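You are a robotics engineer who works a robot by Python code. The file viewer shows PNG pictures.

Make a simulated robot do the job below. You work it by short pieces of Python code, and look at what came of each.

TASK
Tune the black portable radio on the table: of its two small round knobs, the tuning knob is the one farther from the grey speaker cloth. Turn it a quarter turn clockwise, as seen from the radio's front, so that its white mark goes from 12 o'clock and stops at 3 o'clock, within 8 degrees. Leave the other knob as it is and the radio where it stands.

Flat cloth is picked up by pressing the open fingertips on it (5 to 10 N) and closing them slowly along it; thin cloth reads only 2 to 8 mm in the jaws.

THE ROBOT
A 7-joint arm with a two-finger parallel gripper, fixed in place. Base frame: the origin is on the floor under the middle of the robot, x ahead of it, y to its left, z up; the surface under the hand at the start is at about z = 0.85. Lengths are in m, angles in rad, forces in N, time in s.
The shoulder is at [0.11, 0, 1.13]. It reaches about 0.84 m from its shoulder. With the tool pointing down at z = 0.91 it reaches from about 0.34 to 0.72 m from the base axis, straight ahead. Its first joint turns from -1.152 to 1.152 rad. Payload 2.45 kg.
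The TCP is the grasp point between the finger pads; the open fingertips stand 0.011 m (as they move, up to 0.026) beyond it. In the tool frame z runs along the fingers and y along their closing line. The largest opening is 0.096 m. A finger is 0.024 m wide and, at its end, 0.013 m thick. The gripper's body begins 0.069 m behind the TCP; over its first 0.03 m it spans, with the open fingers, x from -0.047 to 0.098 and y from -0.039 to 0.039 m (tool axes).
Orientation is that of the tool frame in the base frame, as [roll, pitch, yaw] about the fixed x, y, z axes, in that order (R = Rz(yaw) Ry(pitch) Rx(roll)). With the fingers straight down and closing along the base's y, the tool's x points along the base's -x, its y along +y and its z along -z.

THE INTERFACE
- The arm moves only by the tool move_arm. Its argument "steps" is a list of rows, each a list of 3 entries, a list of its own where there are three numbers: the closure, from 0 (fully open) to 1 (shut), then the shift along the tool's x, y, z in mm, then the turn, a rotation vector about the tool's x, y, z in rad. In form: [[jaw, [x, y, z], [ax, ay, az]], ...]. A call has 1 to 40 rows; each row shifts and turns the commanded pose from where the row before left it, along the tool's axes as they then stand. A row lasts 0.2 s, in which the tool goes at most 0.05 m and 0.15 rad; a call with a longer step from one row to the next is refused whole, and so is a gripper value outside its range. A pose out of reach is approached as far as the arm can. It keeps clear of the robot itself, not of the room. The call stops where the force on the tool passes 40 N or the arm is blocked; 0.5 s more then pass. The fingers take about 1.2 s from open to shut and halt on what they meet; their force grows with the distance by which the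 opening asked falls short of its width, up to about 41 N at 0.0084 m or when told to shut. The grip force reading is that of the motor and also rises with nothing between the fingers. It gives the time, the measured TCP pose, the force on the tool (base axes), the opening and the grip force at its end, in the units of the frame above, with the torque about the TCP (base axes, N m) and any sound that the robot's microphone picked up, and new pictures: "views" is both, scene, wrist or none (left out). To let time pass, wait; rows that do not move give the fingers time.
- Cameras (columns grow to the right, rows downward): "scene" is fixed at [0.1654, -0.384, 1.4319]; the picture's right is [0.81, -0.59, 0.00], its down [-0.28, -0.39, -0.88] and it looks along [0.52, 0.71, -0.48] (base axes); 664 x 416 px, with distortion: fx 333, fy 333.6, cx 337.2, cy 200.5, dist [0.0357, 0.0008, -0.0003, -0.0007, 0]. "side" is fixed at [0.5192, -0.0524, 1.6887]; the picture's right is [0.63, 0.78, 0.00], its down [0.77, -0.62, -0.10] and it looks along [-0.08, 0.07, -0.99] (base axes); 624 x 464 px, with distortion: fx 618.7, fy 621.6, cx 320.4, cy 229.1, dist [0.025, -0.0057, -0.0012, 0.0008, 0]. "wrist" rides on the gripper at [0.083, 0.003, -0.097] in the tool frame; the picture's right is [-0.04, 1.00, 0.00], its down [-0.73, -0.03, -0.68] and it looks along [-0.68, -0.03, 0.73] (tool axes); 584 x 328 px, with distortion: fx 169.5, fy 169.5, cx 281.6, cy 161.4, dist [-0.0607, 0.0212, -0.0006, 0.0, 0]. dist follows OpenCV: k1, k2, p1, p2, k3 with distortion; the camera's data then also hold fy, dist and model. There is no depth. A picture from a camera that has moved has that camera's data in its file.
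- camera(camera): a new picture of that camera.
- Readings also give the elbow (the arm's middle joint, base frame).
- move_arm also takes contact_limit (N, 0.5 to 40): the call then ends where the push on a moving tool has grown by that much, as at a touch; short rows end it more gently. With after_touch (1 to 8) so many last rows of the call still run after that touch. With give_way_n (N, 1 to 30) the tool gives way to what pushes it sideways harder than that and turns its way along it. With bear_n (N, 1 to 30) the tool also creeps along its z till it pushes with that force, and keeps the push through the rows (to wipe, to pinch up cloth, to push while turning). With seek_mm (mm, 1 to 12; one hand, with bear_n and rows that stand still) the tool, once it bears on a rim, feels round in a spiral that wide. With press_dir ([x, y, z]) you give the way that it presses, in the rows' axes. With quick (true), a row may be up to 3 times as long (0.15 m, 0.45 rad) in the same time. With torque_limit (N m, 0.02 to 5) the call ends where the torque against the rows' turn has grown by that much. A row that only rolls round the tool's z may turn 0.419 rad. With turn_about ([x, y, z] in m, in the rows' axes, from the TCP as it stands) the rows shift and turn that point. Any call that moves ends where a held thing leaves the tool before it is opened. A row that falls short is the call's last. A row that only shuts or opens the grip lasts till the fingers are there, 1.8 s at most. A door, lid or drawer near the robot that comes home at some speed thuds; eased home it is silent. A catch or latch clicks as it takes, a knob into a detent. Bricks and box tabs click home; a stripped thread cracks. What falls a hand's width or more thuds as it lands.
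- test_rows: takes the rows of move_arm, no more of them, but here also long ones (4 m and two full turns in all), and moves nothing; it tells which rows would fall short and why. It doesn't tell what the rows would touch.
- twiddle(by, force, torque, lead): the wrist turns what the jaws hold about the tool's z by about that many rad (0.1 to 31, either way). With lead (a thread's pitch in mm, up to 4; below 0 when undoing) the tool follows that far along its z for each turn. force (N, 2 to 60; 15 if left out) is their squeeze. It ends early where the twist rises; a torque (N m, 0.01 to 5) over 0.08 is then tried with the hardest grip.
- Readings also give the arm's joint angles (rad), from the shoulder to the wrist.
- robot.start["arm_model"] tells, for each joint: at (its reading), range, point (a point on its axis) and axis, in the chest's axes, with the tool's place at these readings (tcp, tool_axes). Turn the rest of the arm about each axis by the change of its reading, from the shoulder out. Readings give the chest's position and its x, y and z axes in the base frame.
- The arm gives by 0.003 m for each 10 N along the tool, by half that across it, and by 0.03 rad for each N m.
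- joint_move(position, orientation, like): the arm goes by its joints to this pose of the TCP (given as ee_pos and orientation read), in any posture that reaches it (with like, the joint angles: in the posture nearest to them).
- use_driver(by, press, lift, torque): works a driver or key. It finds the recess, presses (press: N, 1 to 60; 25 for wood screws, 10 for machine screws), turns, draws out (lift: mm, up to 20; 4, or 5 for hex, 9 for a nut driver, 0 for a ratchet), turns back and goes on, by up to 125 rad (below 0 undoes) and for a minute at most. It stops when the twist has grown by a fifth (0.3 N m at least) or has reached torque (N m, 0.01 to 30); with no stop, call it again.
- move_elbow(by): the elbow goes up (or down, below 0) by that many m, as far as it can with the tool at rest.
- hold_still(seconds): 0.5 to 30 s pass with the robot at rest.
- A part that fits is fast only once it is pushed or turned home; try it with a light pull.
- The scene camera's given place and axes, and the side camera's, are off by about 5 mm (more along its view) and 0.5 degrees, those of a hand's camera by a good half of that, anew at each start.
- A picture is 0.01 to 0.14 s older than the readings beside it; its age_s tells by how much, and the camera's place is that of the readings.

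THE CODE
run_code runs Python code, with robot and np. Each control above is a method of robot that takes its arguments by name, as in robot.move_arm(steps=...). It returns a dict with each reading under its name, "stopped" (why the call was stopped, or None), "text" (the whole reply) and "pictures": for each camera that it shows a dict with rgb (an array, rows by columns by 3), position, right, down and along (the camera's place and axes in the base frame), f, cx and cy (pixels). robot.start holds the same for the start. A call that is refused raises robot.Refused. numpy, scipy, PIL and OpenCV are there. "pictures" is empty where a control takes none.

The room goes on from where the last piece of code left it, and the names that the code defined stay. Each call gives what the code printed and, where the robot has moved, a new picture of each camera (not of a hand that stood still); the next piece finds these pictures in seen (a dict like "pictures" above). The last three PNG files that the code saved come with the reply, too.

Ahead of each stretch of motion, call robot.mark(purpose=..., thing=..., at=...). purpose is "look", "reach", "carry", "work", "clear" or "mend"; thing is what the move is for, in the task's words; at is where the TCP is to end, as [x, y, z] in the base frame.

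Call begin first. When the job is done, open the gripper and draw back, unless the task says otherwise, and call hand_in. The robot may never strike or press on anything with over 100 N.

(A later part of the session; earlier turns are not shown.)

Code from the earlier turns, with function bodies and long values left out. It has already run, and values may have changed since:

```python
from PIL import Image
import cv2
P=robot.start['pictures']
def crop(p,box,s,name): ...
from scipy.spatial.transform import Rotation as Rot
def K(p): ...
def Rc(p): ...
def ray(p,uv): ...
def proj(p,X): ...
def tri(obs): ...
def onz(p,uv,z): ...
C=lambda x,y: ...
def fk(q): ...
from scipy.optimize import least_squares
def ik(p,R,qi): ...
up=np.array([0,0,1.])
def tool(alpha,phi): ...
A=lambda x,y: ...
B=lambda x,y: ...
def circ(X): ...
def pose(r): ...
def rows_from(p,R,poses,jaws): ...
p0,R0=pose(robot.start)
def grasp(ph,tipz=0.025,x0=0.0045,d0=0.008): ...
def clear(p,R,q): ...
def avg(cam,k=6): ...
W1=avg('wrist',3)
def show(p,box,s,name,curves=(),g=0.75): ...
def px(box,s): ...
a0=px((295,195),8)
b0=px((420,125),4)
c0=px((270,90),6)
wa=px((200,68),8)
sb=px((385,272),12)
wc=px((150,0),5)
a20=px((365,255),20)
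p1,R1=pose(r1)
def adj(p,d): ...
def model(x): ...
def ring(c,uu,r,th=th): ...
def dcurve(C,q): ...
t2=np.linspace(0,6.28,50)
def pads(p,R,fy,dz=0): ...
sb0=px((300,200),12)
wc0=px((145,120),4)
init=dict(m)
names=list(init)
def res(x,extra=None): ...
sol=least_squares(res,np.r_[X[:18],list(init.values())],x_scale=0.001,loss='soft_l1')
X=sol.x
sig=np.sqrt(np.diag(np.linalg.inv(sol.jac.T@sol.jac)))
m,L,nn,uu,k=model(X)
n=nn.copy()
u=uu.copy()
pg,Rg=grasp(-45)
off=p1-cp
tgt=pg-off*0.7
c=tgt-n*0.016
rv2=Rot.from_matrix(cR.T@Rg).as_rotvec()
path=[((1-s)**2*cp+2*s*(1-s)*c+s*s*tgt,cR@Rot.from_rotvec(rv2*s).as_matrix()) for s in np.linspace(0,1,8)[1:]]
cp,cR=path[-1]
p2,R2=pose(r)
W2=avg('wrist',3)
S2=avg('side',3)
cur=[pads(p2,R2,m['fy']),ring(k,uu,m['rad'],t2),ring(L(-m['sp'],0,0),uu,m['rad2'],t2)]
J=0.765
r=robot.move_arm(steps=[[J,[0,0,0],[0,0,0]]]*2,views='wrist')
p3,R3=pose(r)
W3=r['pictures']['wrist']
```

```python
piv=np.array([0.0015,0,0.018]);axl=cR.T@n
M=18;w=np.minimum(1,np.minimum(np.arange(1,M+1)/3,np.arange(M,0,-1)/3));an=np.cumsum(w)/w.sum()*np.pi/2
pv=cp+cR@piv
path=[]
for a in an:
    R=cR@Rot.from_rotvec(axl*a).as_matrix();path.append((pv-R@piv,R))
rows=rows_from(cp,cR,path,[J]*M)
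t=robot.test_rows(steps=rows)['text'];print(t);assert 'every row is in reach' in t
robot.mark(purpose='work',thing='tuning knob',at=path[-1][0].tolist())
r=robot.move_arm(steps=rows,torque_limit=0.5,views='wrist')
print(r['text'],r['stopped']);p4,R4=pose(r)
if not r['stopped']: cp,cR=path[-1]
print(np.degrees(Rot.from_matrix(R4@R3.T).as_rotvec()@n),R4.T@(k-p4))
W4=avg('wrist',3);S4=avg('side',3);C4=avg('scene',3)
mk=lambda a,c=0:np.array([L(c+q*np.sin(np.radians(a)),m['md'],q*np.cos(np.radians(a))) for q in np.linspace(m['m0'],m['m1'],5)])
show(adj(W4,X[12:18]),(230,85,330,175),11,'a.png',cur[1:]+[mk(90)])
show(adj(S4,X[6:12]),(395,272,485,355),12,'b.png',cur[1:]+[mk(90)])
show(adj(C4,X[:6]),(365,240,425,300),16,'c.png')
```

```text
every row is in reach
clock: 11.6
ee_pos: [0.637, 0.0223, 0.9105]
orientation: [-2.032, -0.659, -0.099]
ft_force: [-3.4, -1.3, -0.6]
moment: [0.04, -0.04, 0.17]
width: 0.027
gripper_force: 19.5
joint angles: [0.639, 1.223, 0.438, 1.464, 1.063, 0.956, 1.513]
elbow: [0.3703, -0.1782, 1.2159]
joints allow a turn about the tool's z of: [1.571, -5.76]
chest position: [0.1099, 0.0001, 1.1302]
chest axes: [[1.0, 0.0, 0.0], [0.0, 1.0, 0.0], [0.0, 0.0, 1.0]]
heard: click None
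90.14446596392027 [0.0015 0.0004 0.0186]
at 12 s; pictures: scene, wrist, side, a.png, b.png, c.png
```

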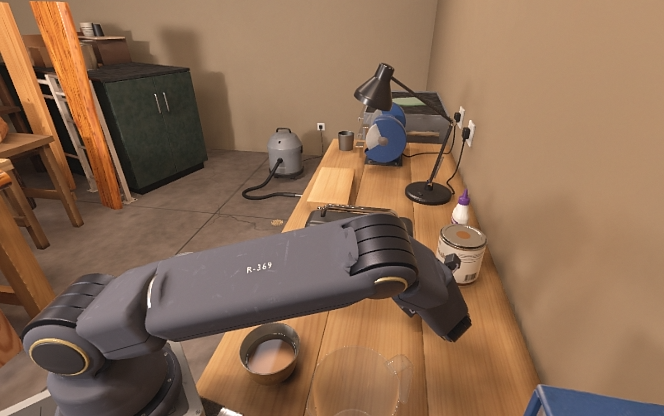

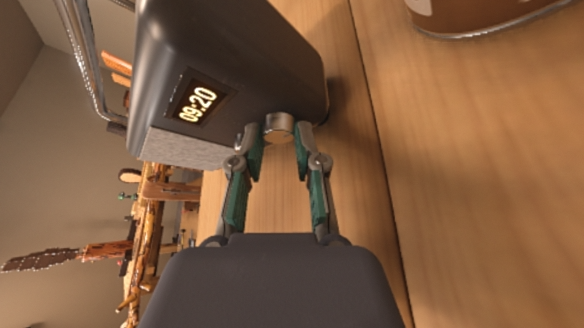

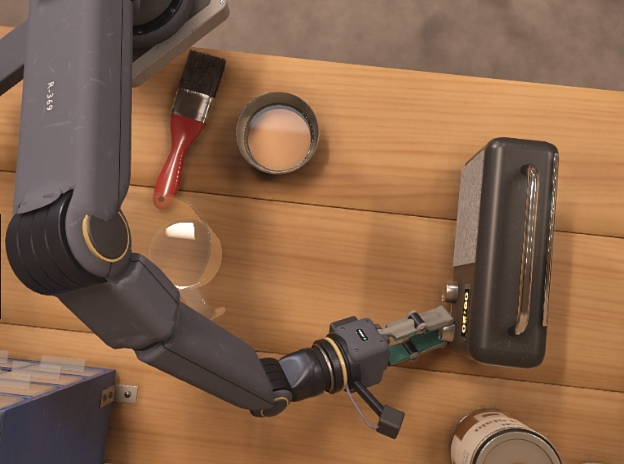

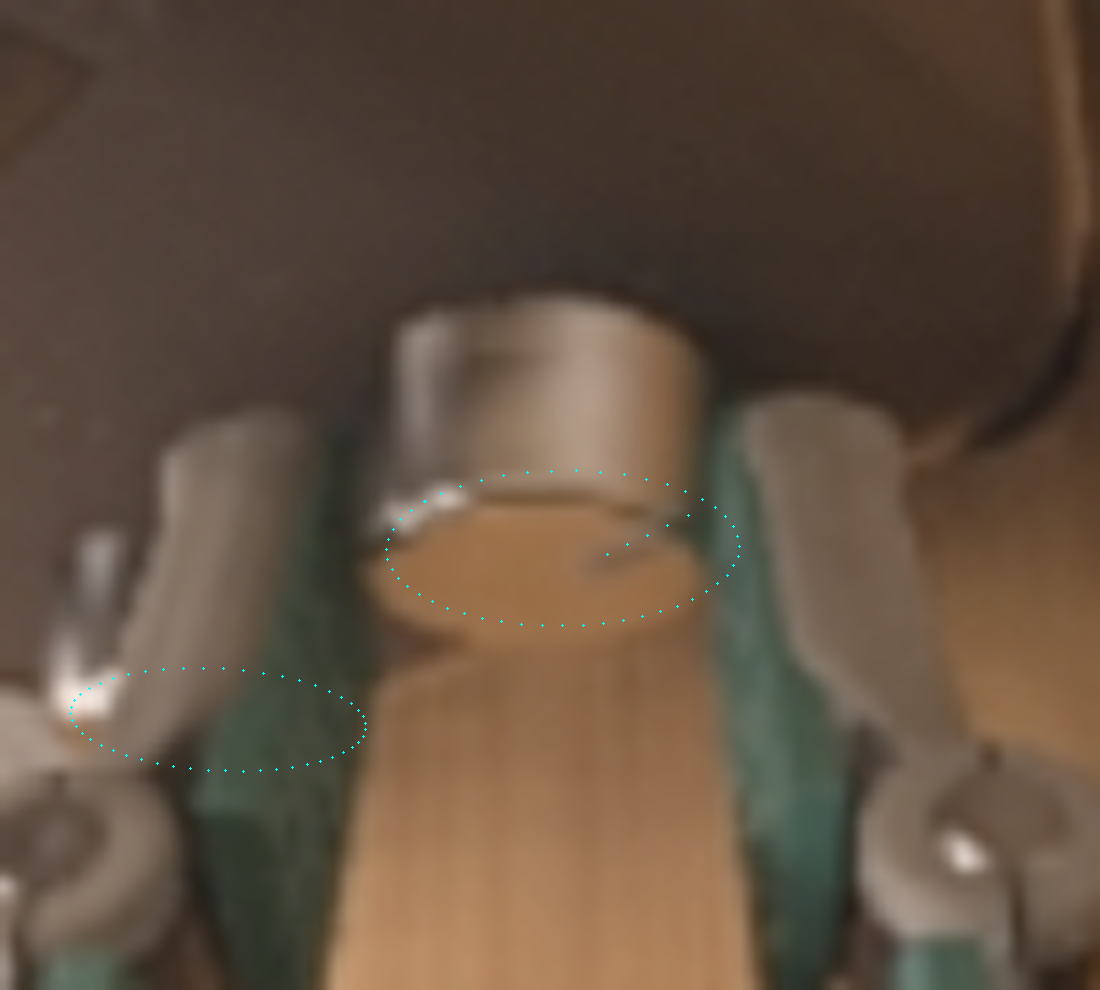

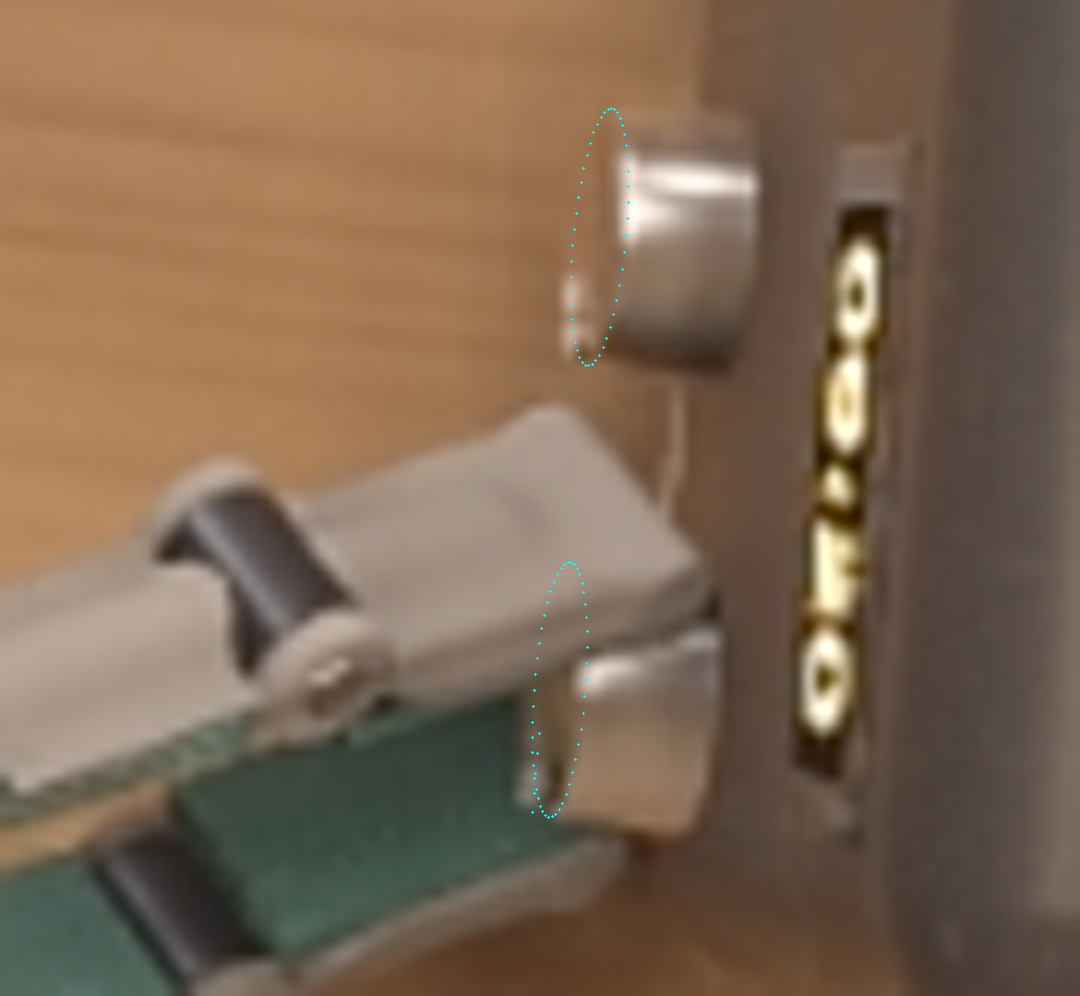

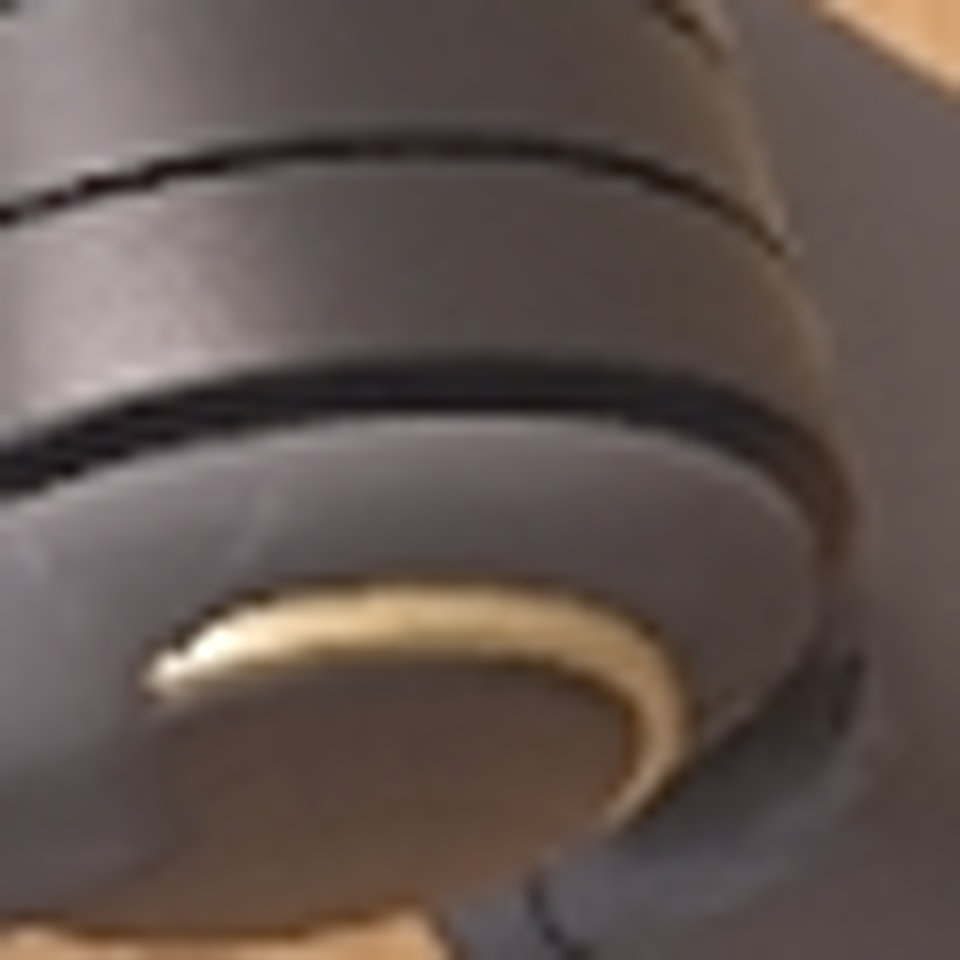

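```python
def cr(p,box=(260,112,300,148),s=14):
    im=(255*(p['rgb']/255.)**.8).astype(np.uint8)[box[1]:box[3],box[0]:box[2]]
    f=im.astype(float);g=np.clip((f[...,2]/(f[...,0]+1)-.4)/.5*255,0,255).astype(np.uint8)
    return cv2.resize(np.vstack([im,np.dstack([g]*3)]),None,fx=s,fy=s,interpolation=cv2.INTER_CUBIC)
Image.fromarray(np.hstack([cr(W3),cr(W4)])).save('a.png')
for a in(80,90,100): print(a,(proj(adj(W4,X[12:18]),mk(a))[[0,-1]]-[260,112]+.5)*14)
```

```text
80 [[342.0414 323.7434]
 [425.2333 267.1645]]
90 [[353.3623 327.499 ]
 [456.4809 278.4097]]
100 [[362.853  332.0554]
 [481.9212 291.8419]]
at 12 s; pictures: a.png
```

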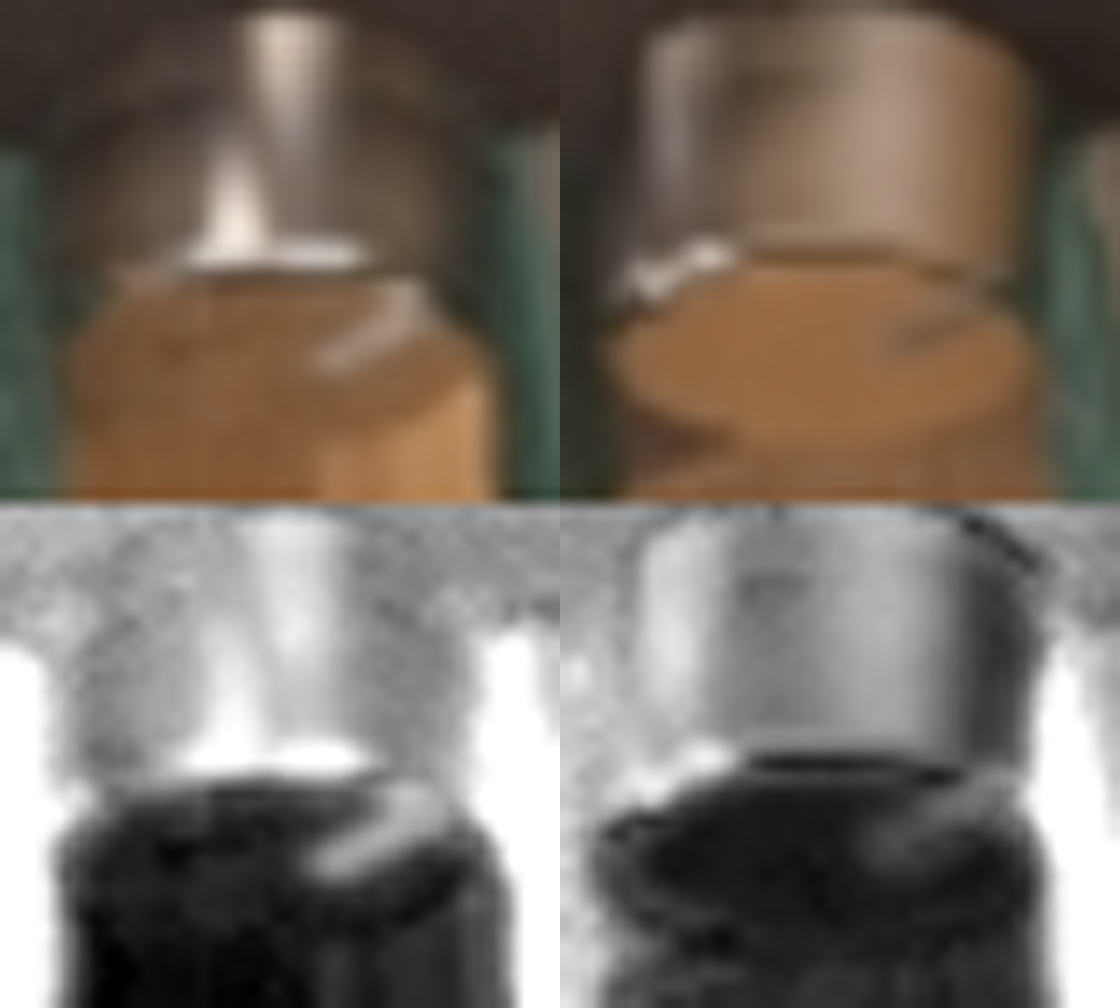

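```python
show(P['side'],(0,330,160,464),6,'a.png');show(P['wrist'],(0,0,180,160),6,'b.png');show(P['scene'],(500,360,664,416),6,'c.png')
print(onz(P['side'],(116,369),.858),onz(P['wrist'],(60,72),.858),onz(P['wrist'],(62,122),.858))
for z in(1,1.05,1.1,1.15,1.2):print(onz(P['scene'],(539,385),z),onz(P['side'],(0,410),z))
```

```text
[ 0.426  -0.3228  0.858 ] [ 0.4385 -0.3375  0.858 ] [ 0.527  -0.4246  0.858 ]
[ 0.5464 -0.3168  1.    ] [ 0.3981 -0.3992  1.    ]
[ 0.5023 -0.3246  1.05  ] [ 0.4069 -0.374   1.05  ]
[ 0.4582 -0.3324  1.1   ] [ 0.4157 -0.3488  1.1   ]
[ 0.4141 -0.3402  1.15  ] [ 0.4245 -0.3237  1.15  ]
[ 0.37   -0.3479  1.2   ] [ 0.4333 -0.2985  1.2   ]
at 12 s; pictures: a.png, b.png, c.png
```

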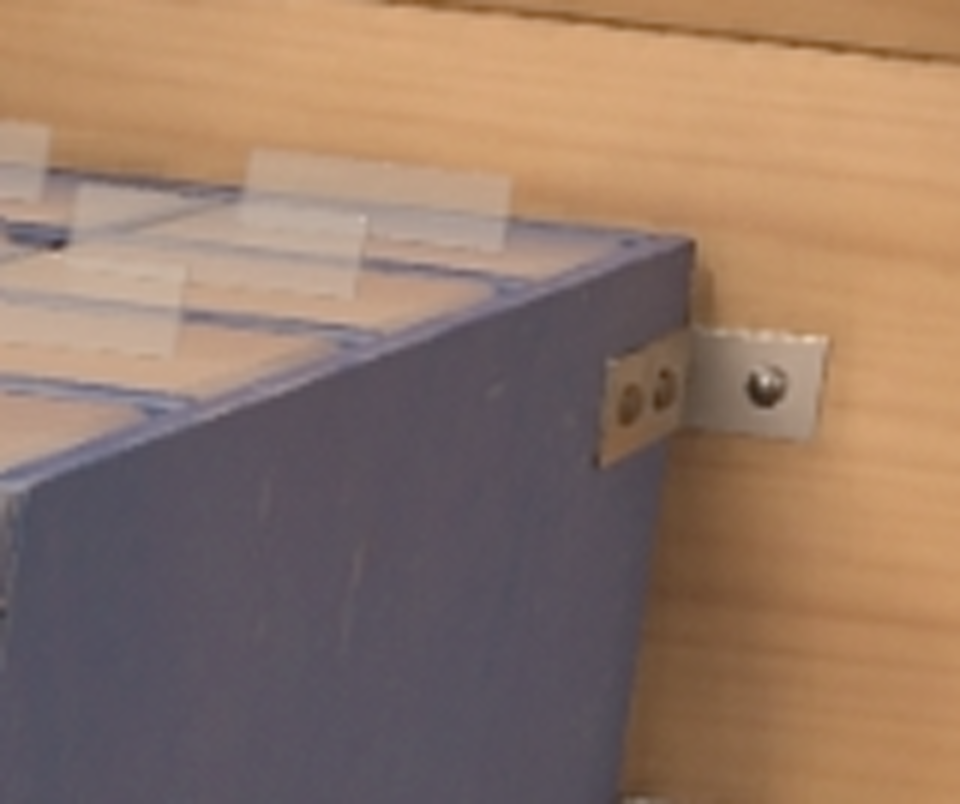

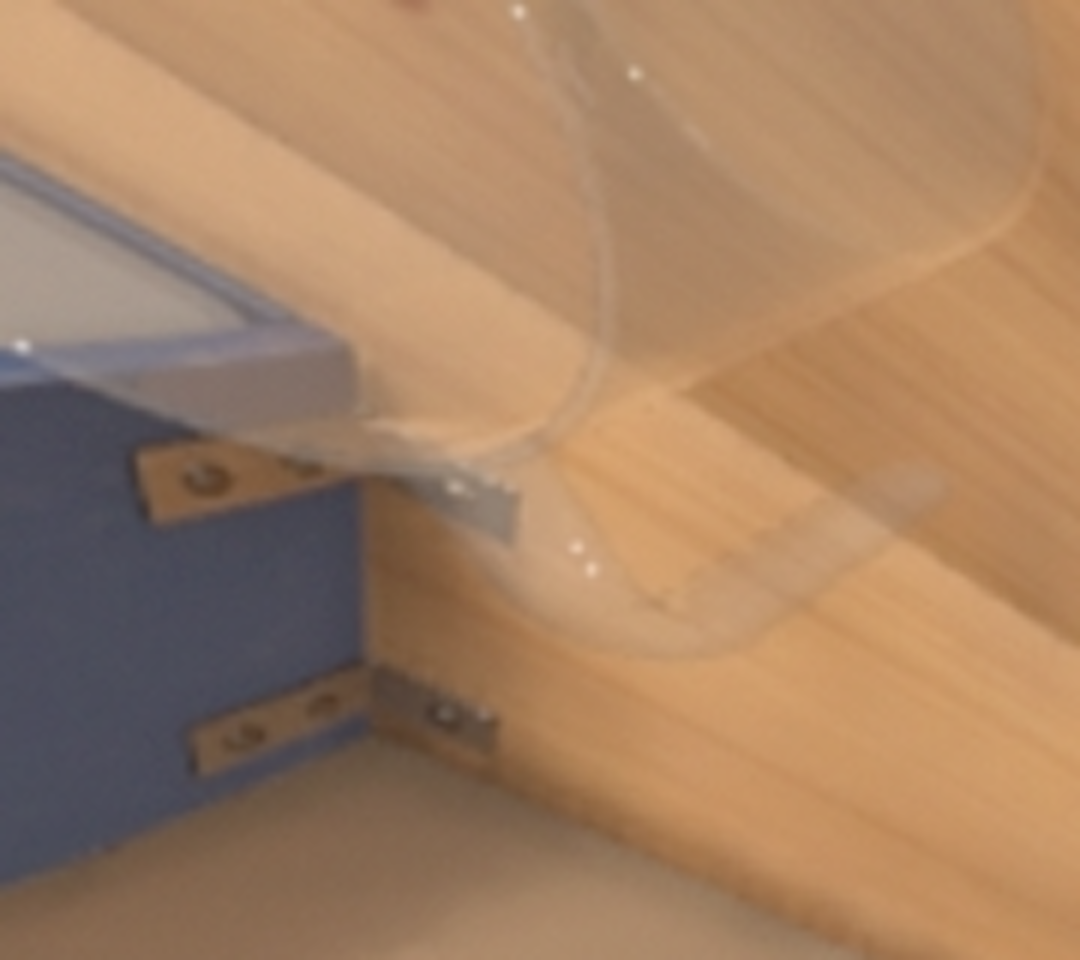

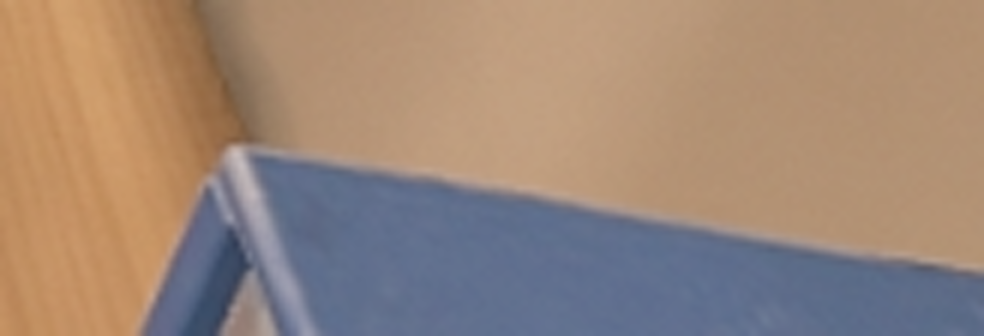

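```python
end=cp-0.068*n-0.02*u+0.09*up
c=cp-cR[:,2]*0.045
sv=[.05,.13,.24,.37,.52,.67,.8,.9,.97,1]
path=[((1-s)**2*cp+2*s*(1-s)*c+s*s*end,cR) for s in sv]
q=np.array(r['joint angles']);cab=np.array([[.425,-.325,z] for z in np.linspace(.9,1.16,14)]);cl=[]
for p,R in path:
    q,e=ik(p,R,q);js=fk(q)[2];S=np.r_[np.linspace(js[3],js[4],6),np.linspace(js[4],js[5],12)]
    cl.append(np.r_[clear(p,R,q),np.linalg.norm(S[:,None]-cab[None],axis=2).min()])
cl=np.array(cl);print(cl);assert cl[:,2].min()>.075 and cl[:,3].min()>.085
rows=[[0.58,[0,0,0],[0,0,0]]]+rows_from(cp,cR,path,[.58,.58,.58,.5,.3,.1,0,0,0,0])
robot.mark(purpose='clear',thing='tuning knob',at=end.tolist())
r=robot.move_arm(steps=rows,views='wrist');print(r['text'],r['stopped']);cp,cR=path[-1]
W5=avg('wrist',4);S5=avg('side',4);C5=avg('scene',4)
w5=adj(W5,X[12:18]);cx,cy=proj(w5,L(-.02,0,0))[0].astype(int)
show(w5,(cx-30,cy-25,cx+30,cy+25),18,'a.png',[mk(90),mk(90,-m['sp'])])
show(adj(S5,X[6:12]),(395,272,485,355),12,'b.png',cur[1:])
show(adj(C5,X[:6]),(365,240,425,300),16,'c.png')
```

```text
[[0.008  0.0107 0.0903 0.1399]
 [0.0141 0.0141 0.0896 0.1359]
 [0.0223 0.02   0.0885 0.1313]
 [0.0316 0.0287 0.0884 0.1274]
 [0.042  0.0413 0.0884 0.1244]
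 [0.0519 0.0564 0.0914 0.1229]
 [0.0602 0.0717 0.0954 0.123 ]
 [0.0663 0.0848 0.0998 0.124 ]
 [0.0704 0.0946 0.1041 0.1253]
 [0.0722 0.099  0.1064 0.1259]]
clock: 14.7
ee_pos: [0.5754, -0.0116, 1.0009]
orientation: [-2.038, -0.656, -0.107]
ft_force: [-0.5, 0.0, -0.4]
moment: [0.02, 0.0, 0.02]
width: 0.0962
gripper_force: 0.1
joint angles: [0.803, 0.908, 0.447, 1.77, 1.072, 1.031, 1.513]
elbow: [0.3036, -0.1848, 1.3124]
joints allow a turn about the tool's z of: [1.571, -4.712]
chest position: [0.11, 0.0001, 1.1302]
chest axes: [[1.0, 0.0, 0.0], [0.0, 1.0, 0.0], [0.0, 0.0, 1.0]] None
at 15 s; pictures: scene, wrist, side, a.png, b.png, c.png
```

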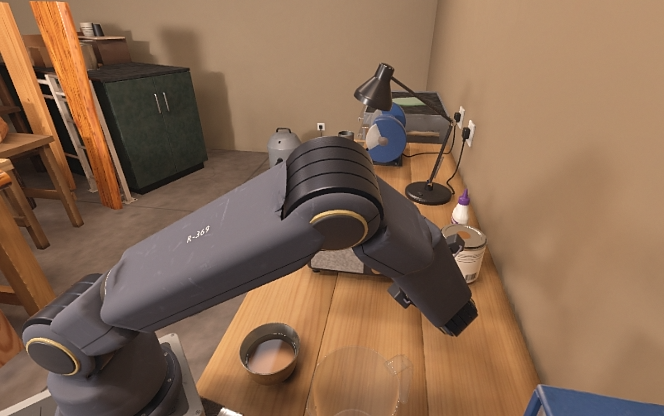

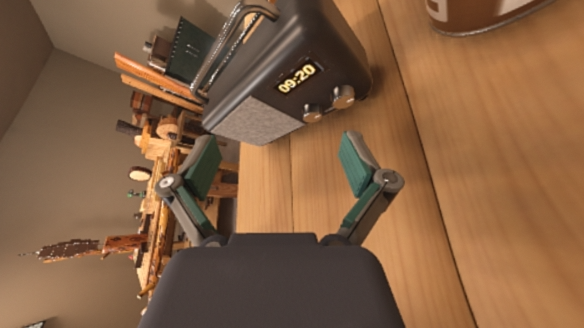

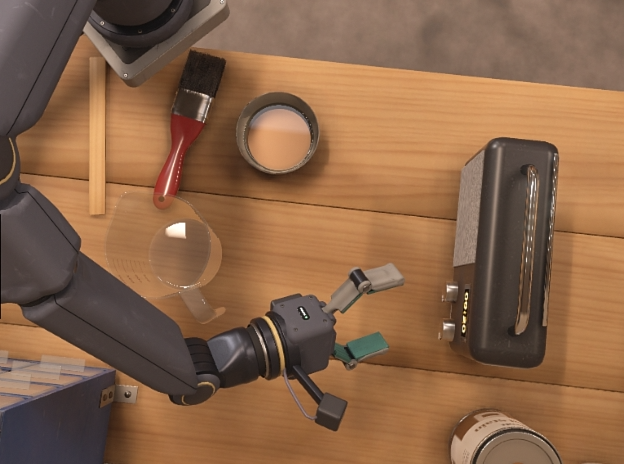

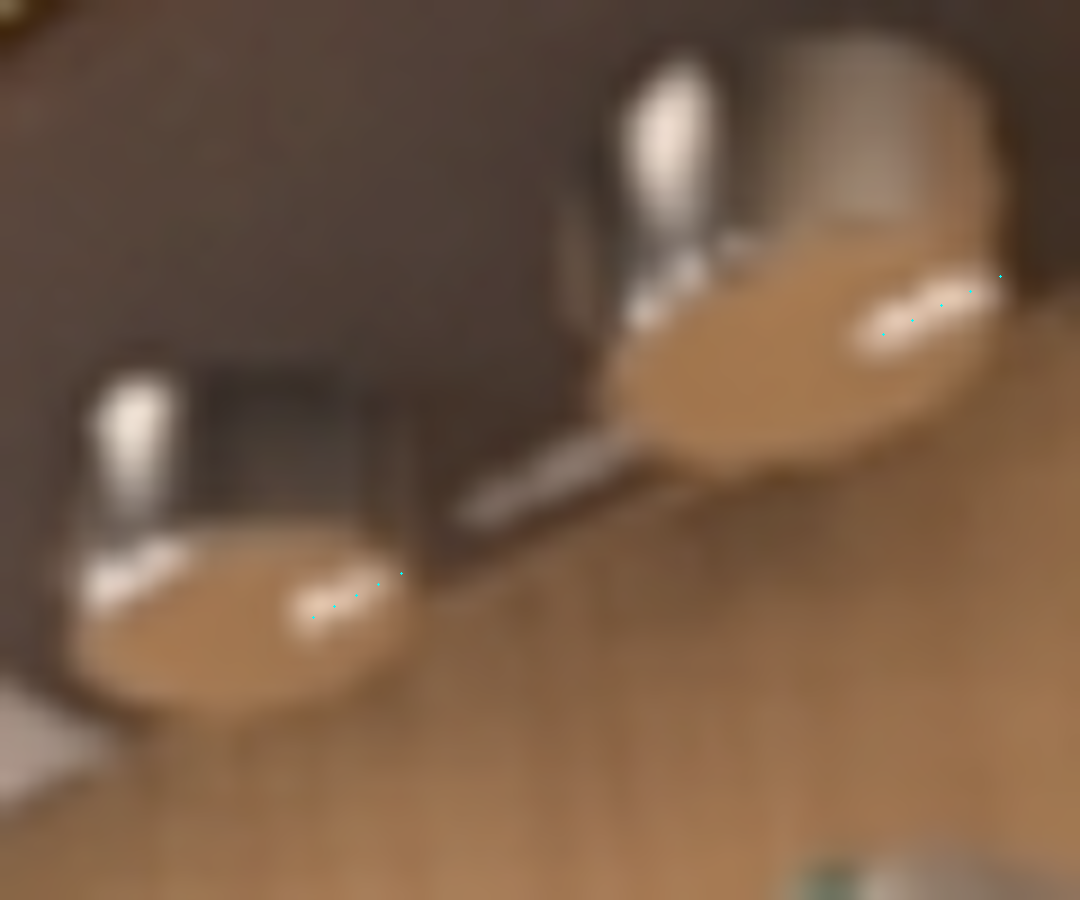

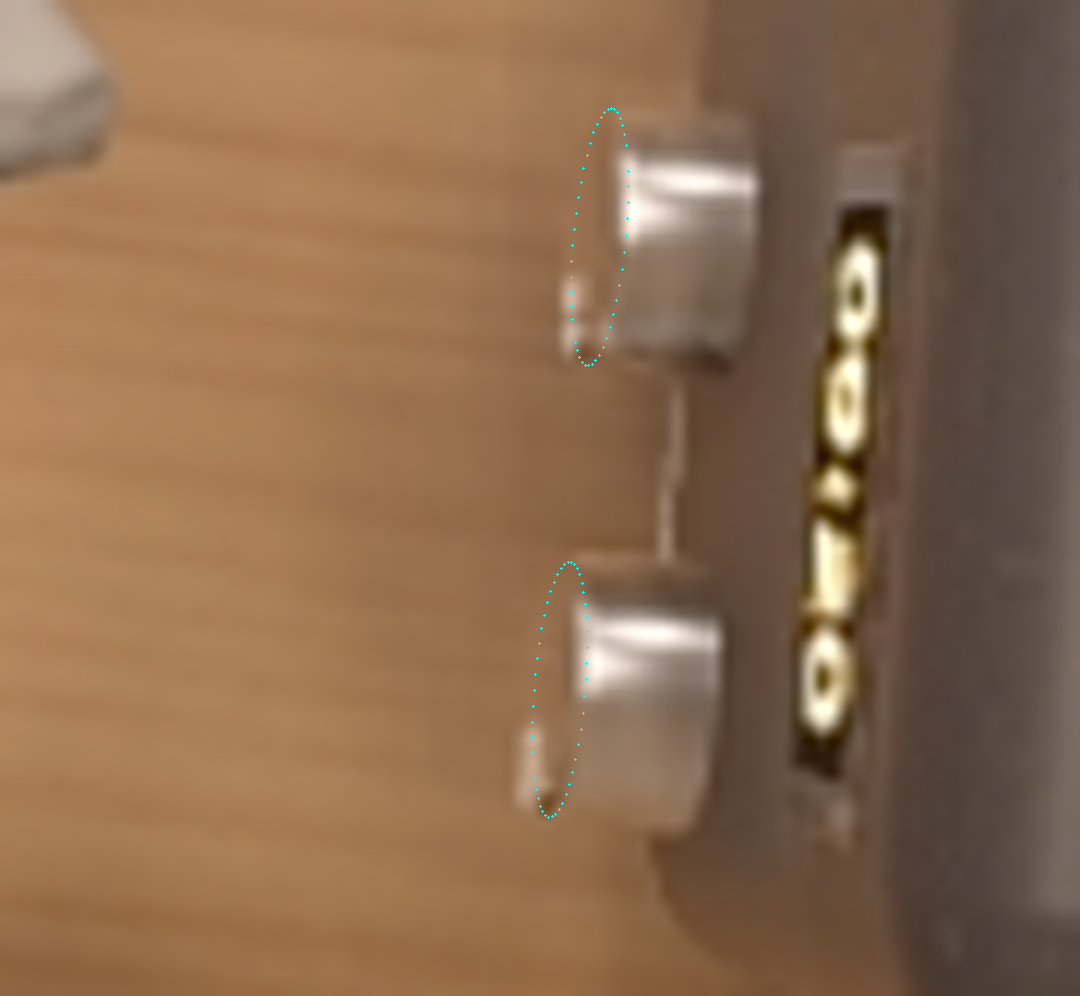

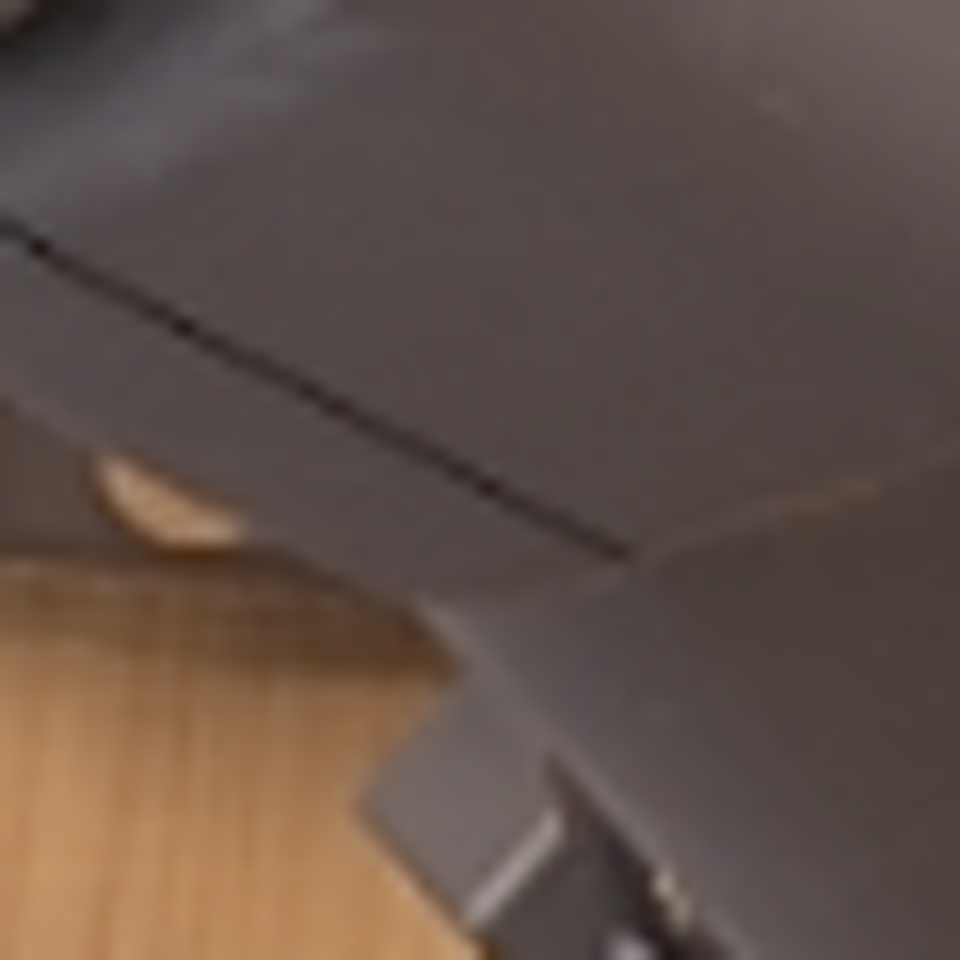

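```python
f=px((cx-30,cy-25),18)
def onf(q,d):
    o,v=ray(w5,q);Xp=o+v*((k+n*d-o)@n)/(v@n);return np.array([(Xp-k)@u,(Xp-k)[2]])
for nm,c_,a_,b_ in(('tuning',(797,345),(868,336),(985,286)),('other',(240,622),(300,618),(388,574))):
    c_,a_,b_=onf(f(*c_),0.0004),onf(f(*a_),m['md']),onf(f(*b_),m['md'])
    print(nm,np.degrees(np.arctan2(*((a_+b_)/2-c_))),np.degrees(np.arctan2(*(b_-a_))))
gy=lambda p:cv2.cvtColor(p['rgb'][125:380,430:575],cv2.COLOR_RGB2GRAY).astype(np.float32)
print('radio shift px',cv2.phaseCorrelate(gy(P['side']),gy(S5)))
```

```text
tuning 91.7329055813361 95.77420053731264
other 91.41483200694198 89.87256406257335
radio shift px ((-0.17172556693950014, 0.08907901089328618), 0.8923397638400395)
at 15 s; pictures: none, as the robot has not moved
```

Request:
hand_in()

```text
Handed in.
```

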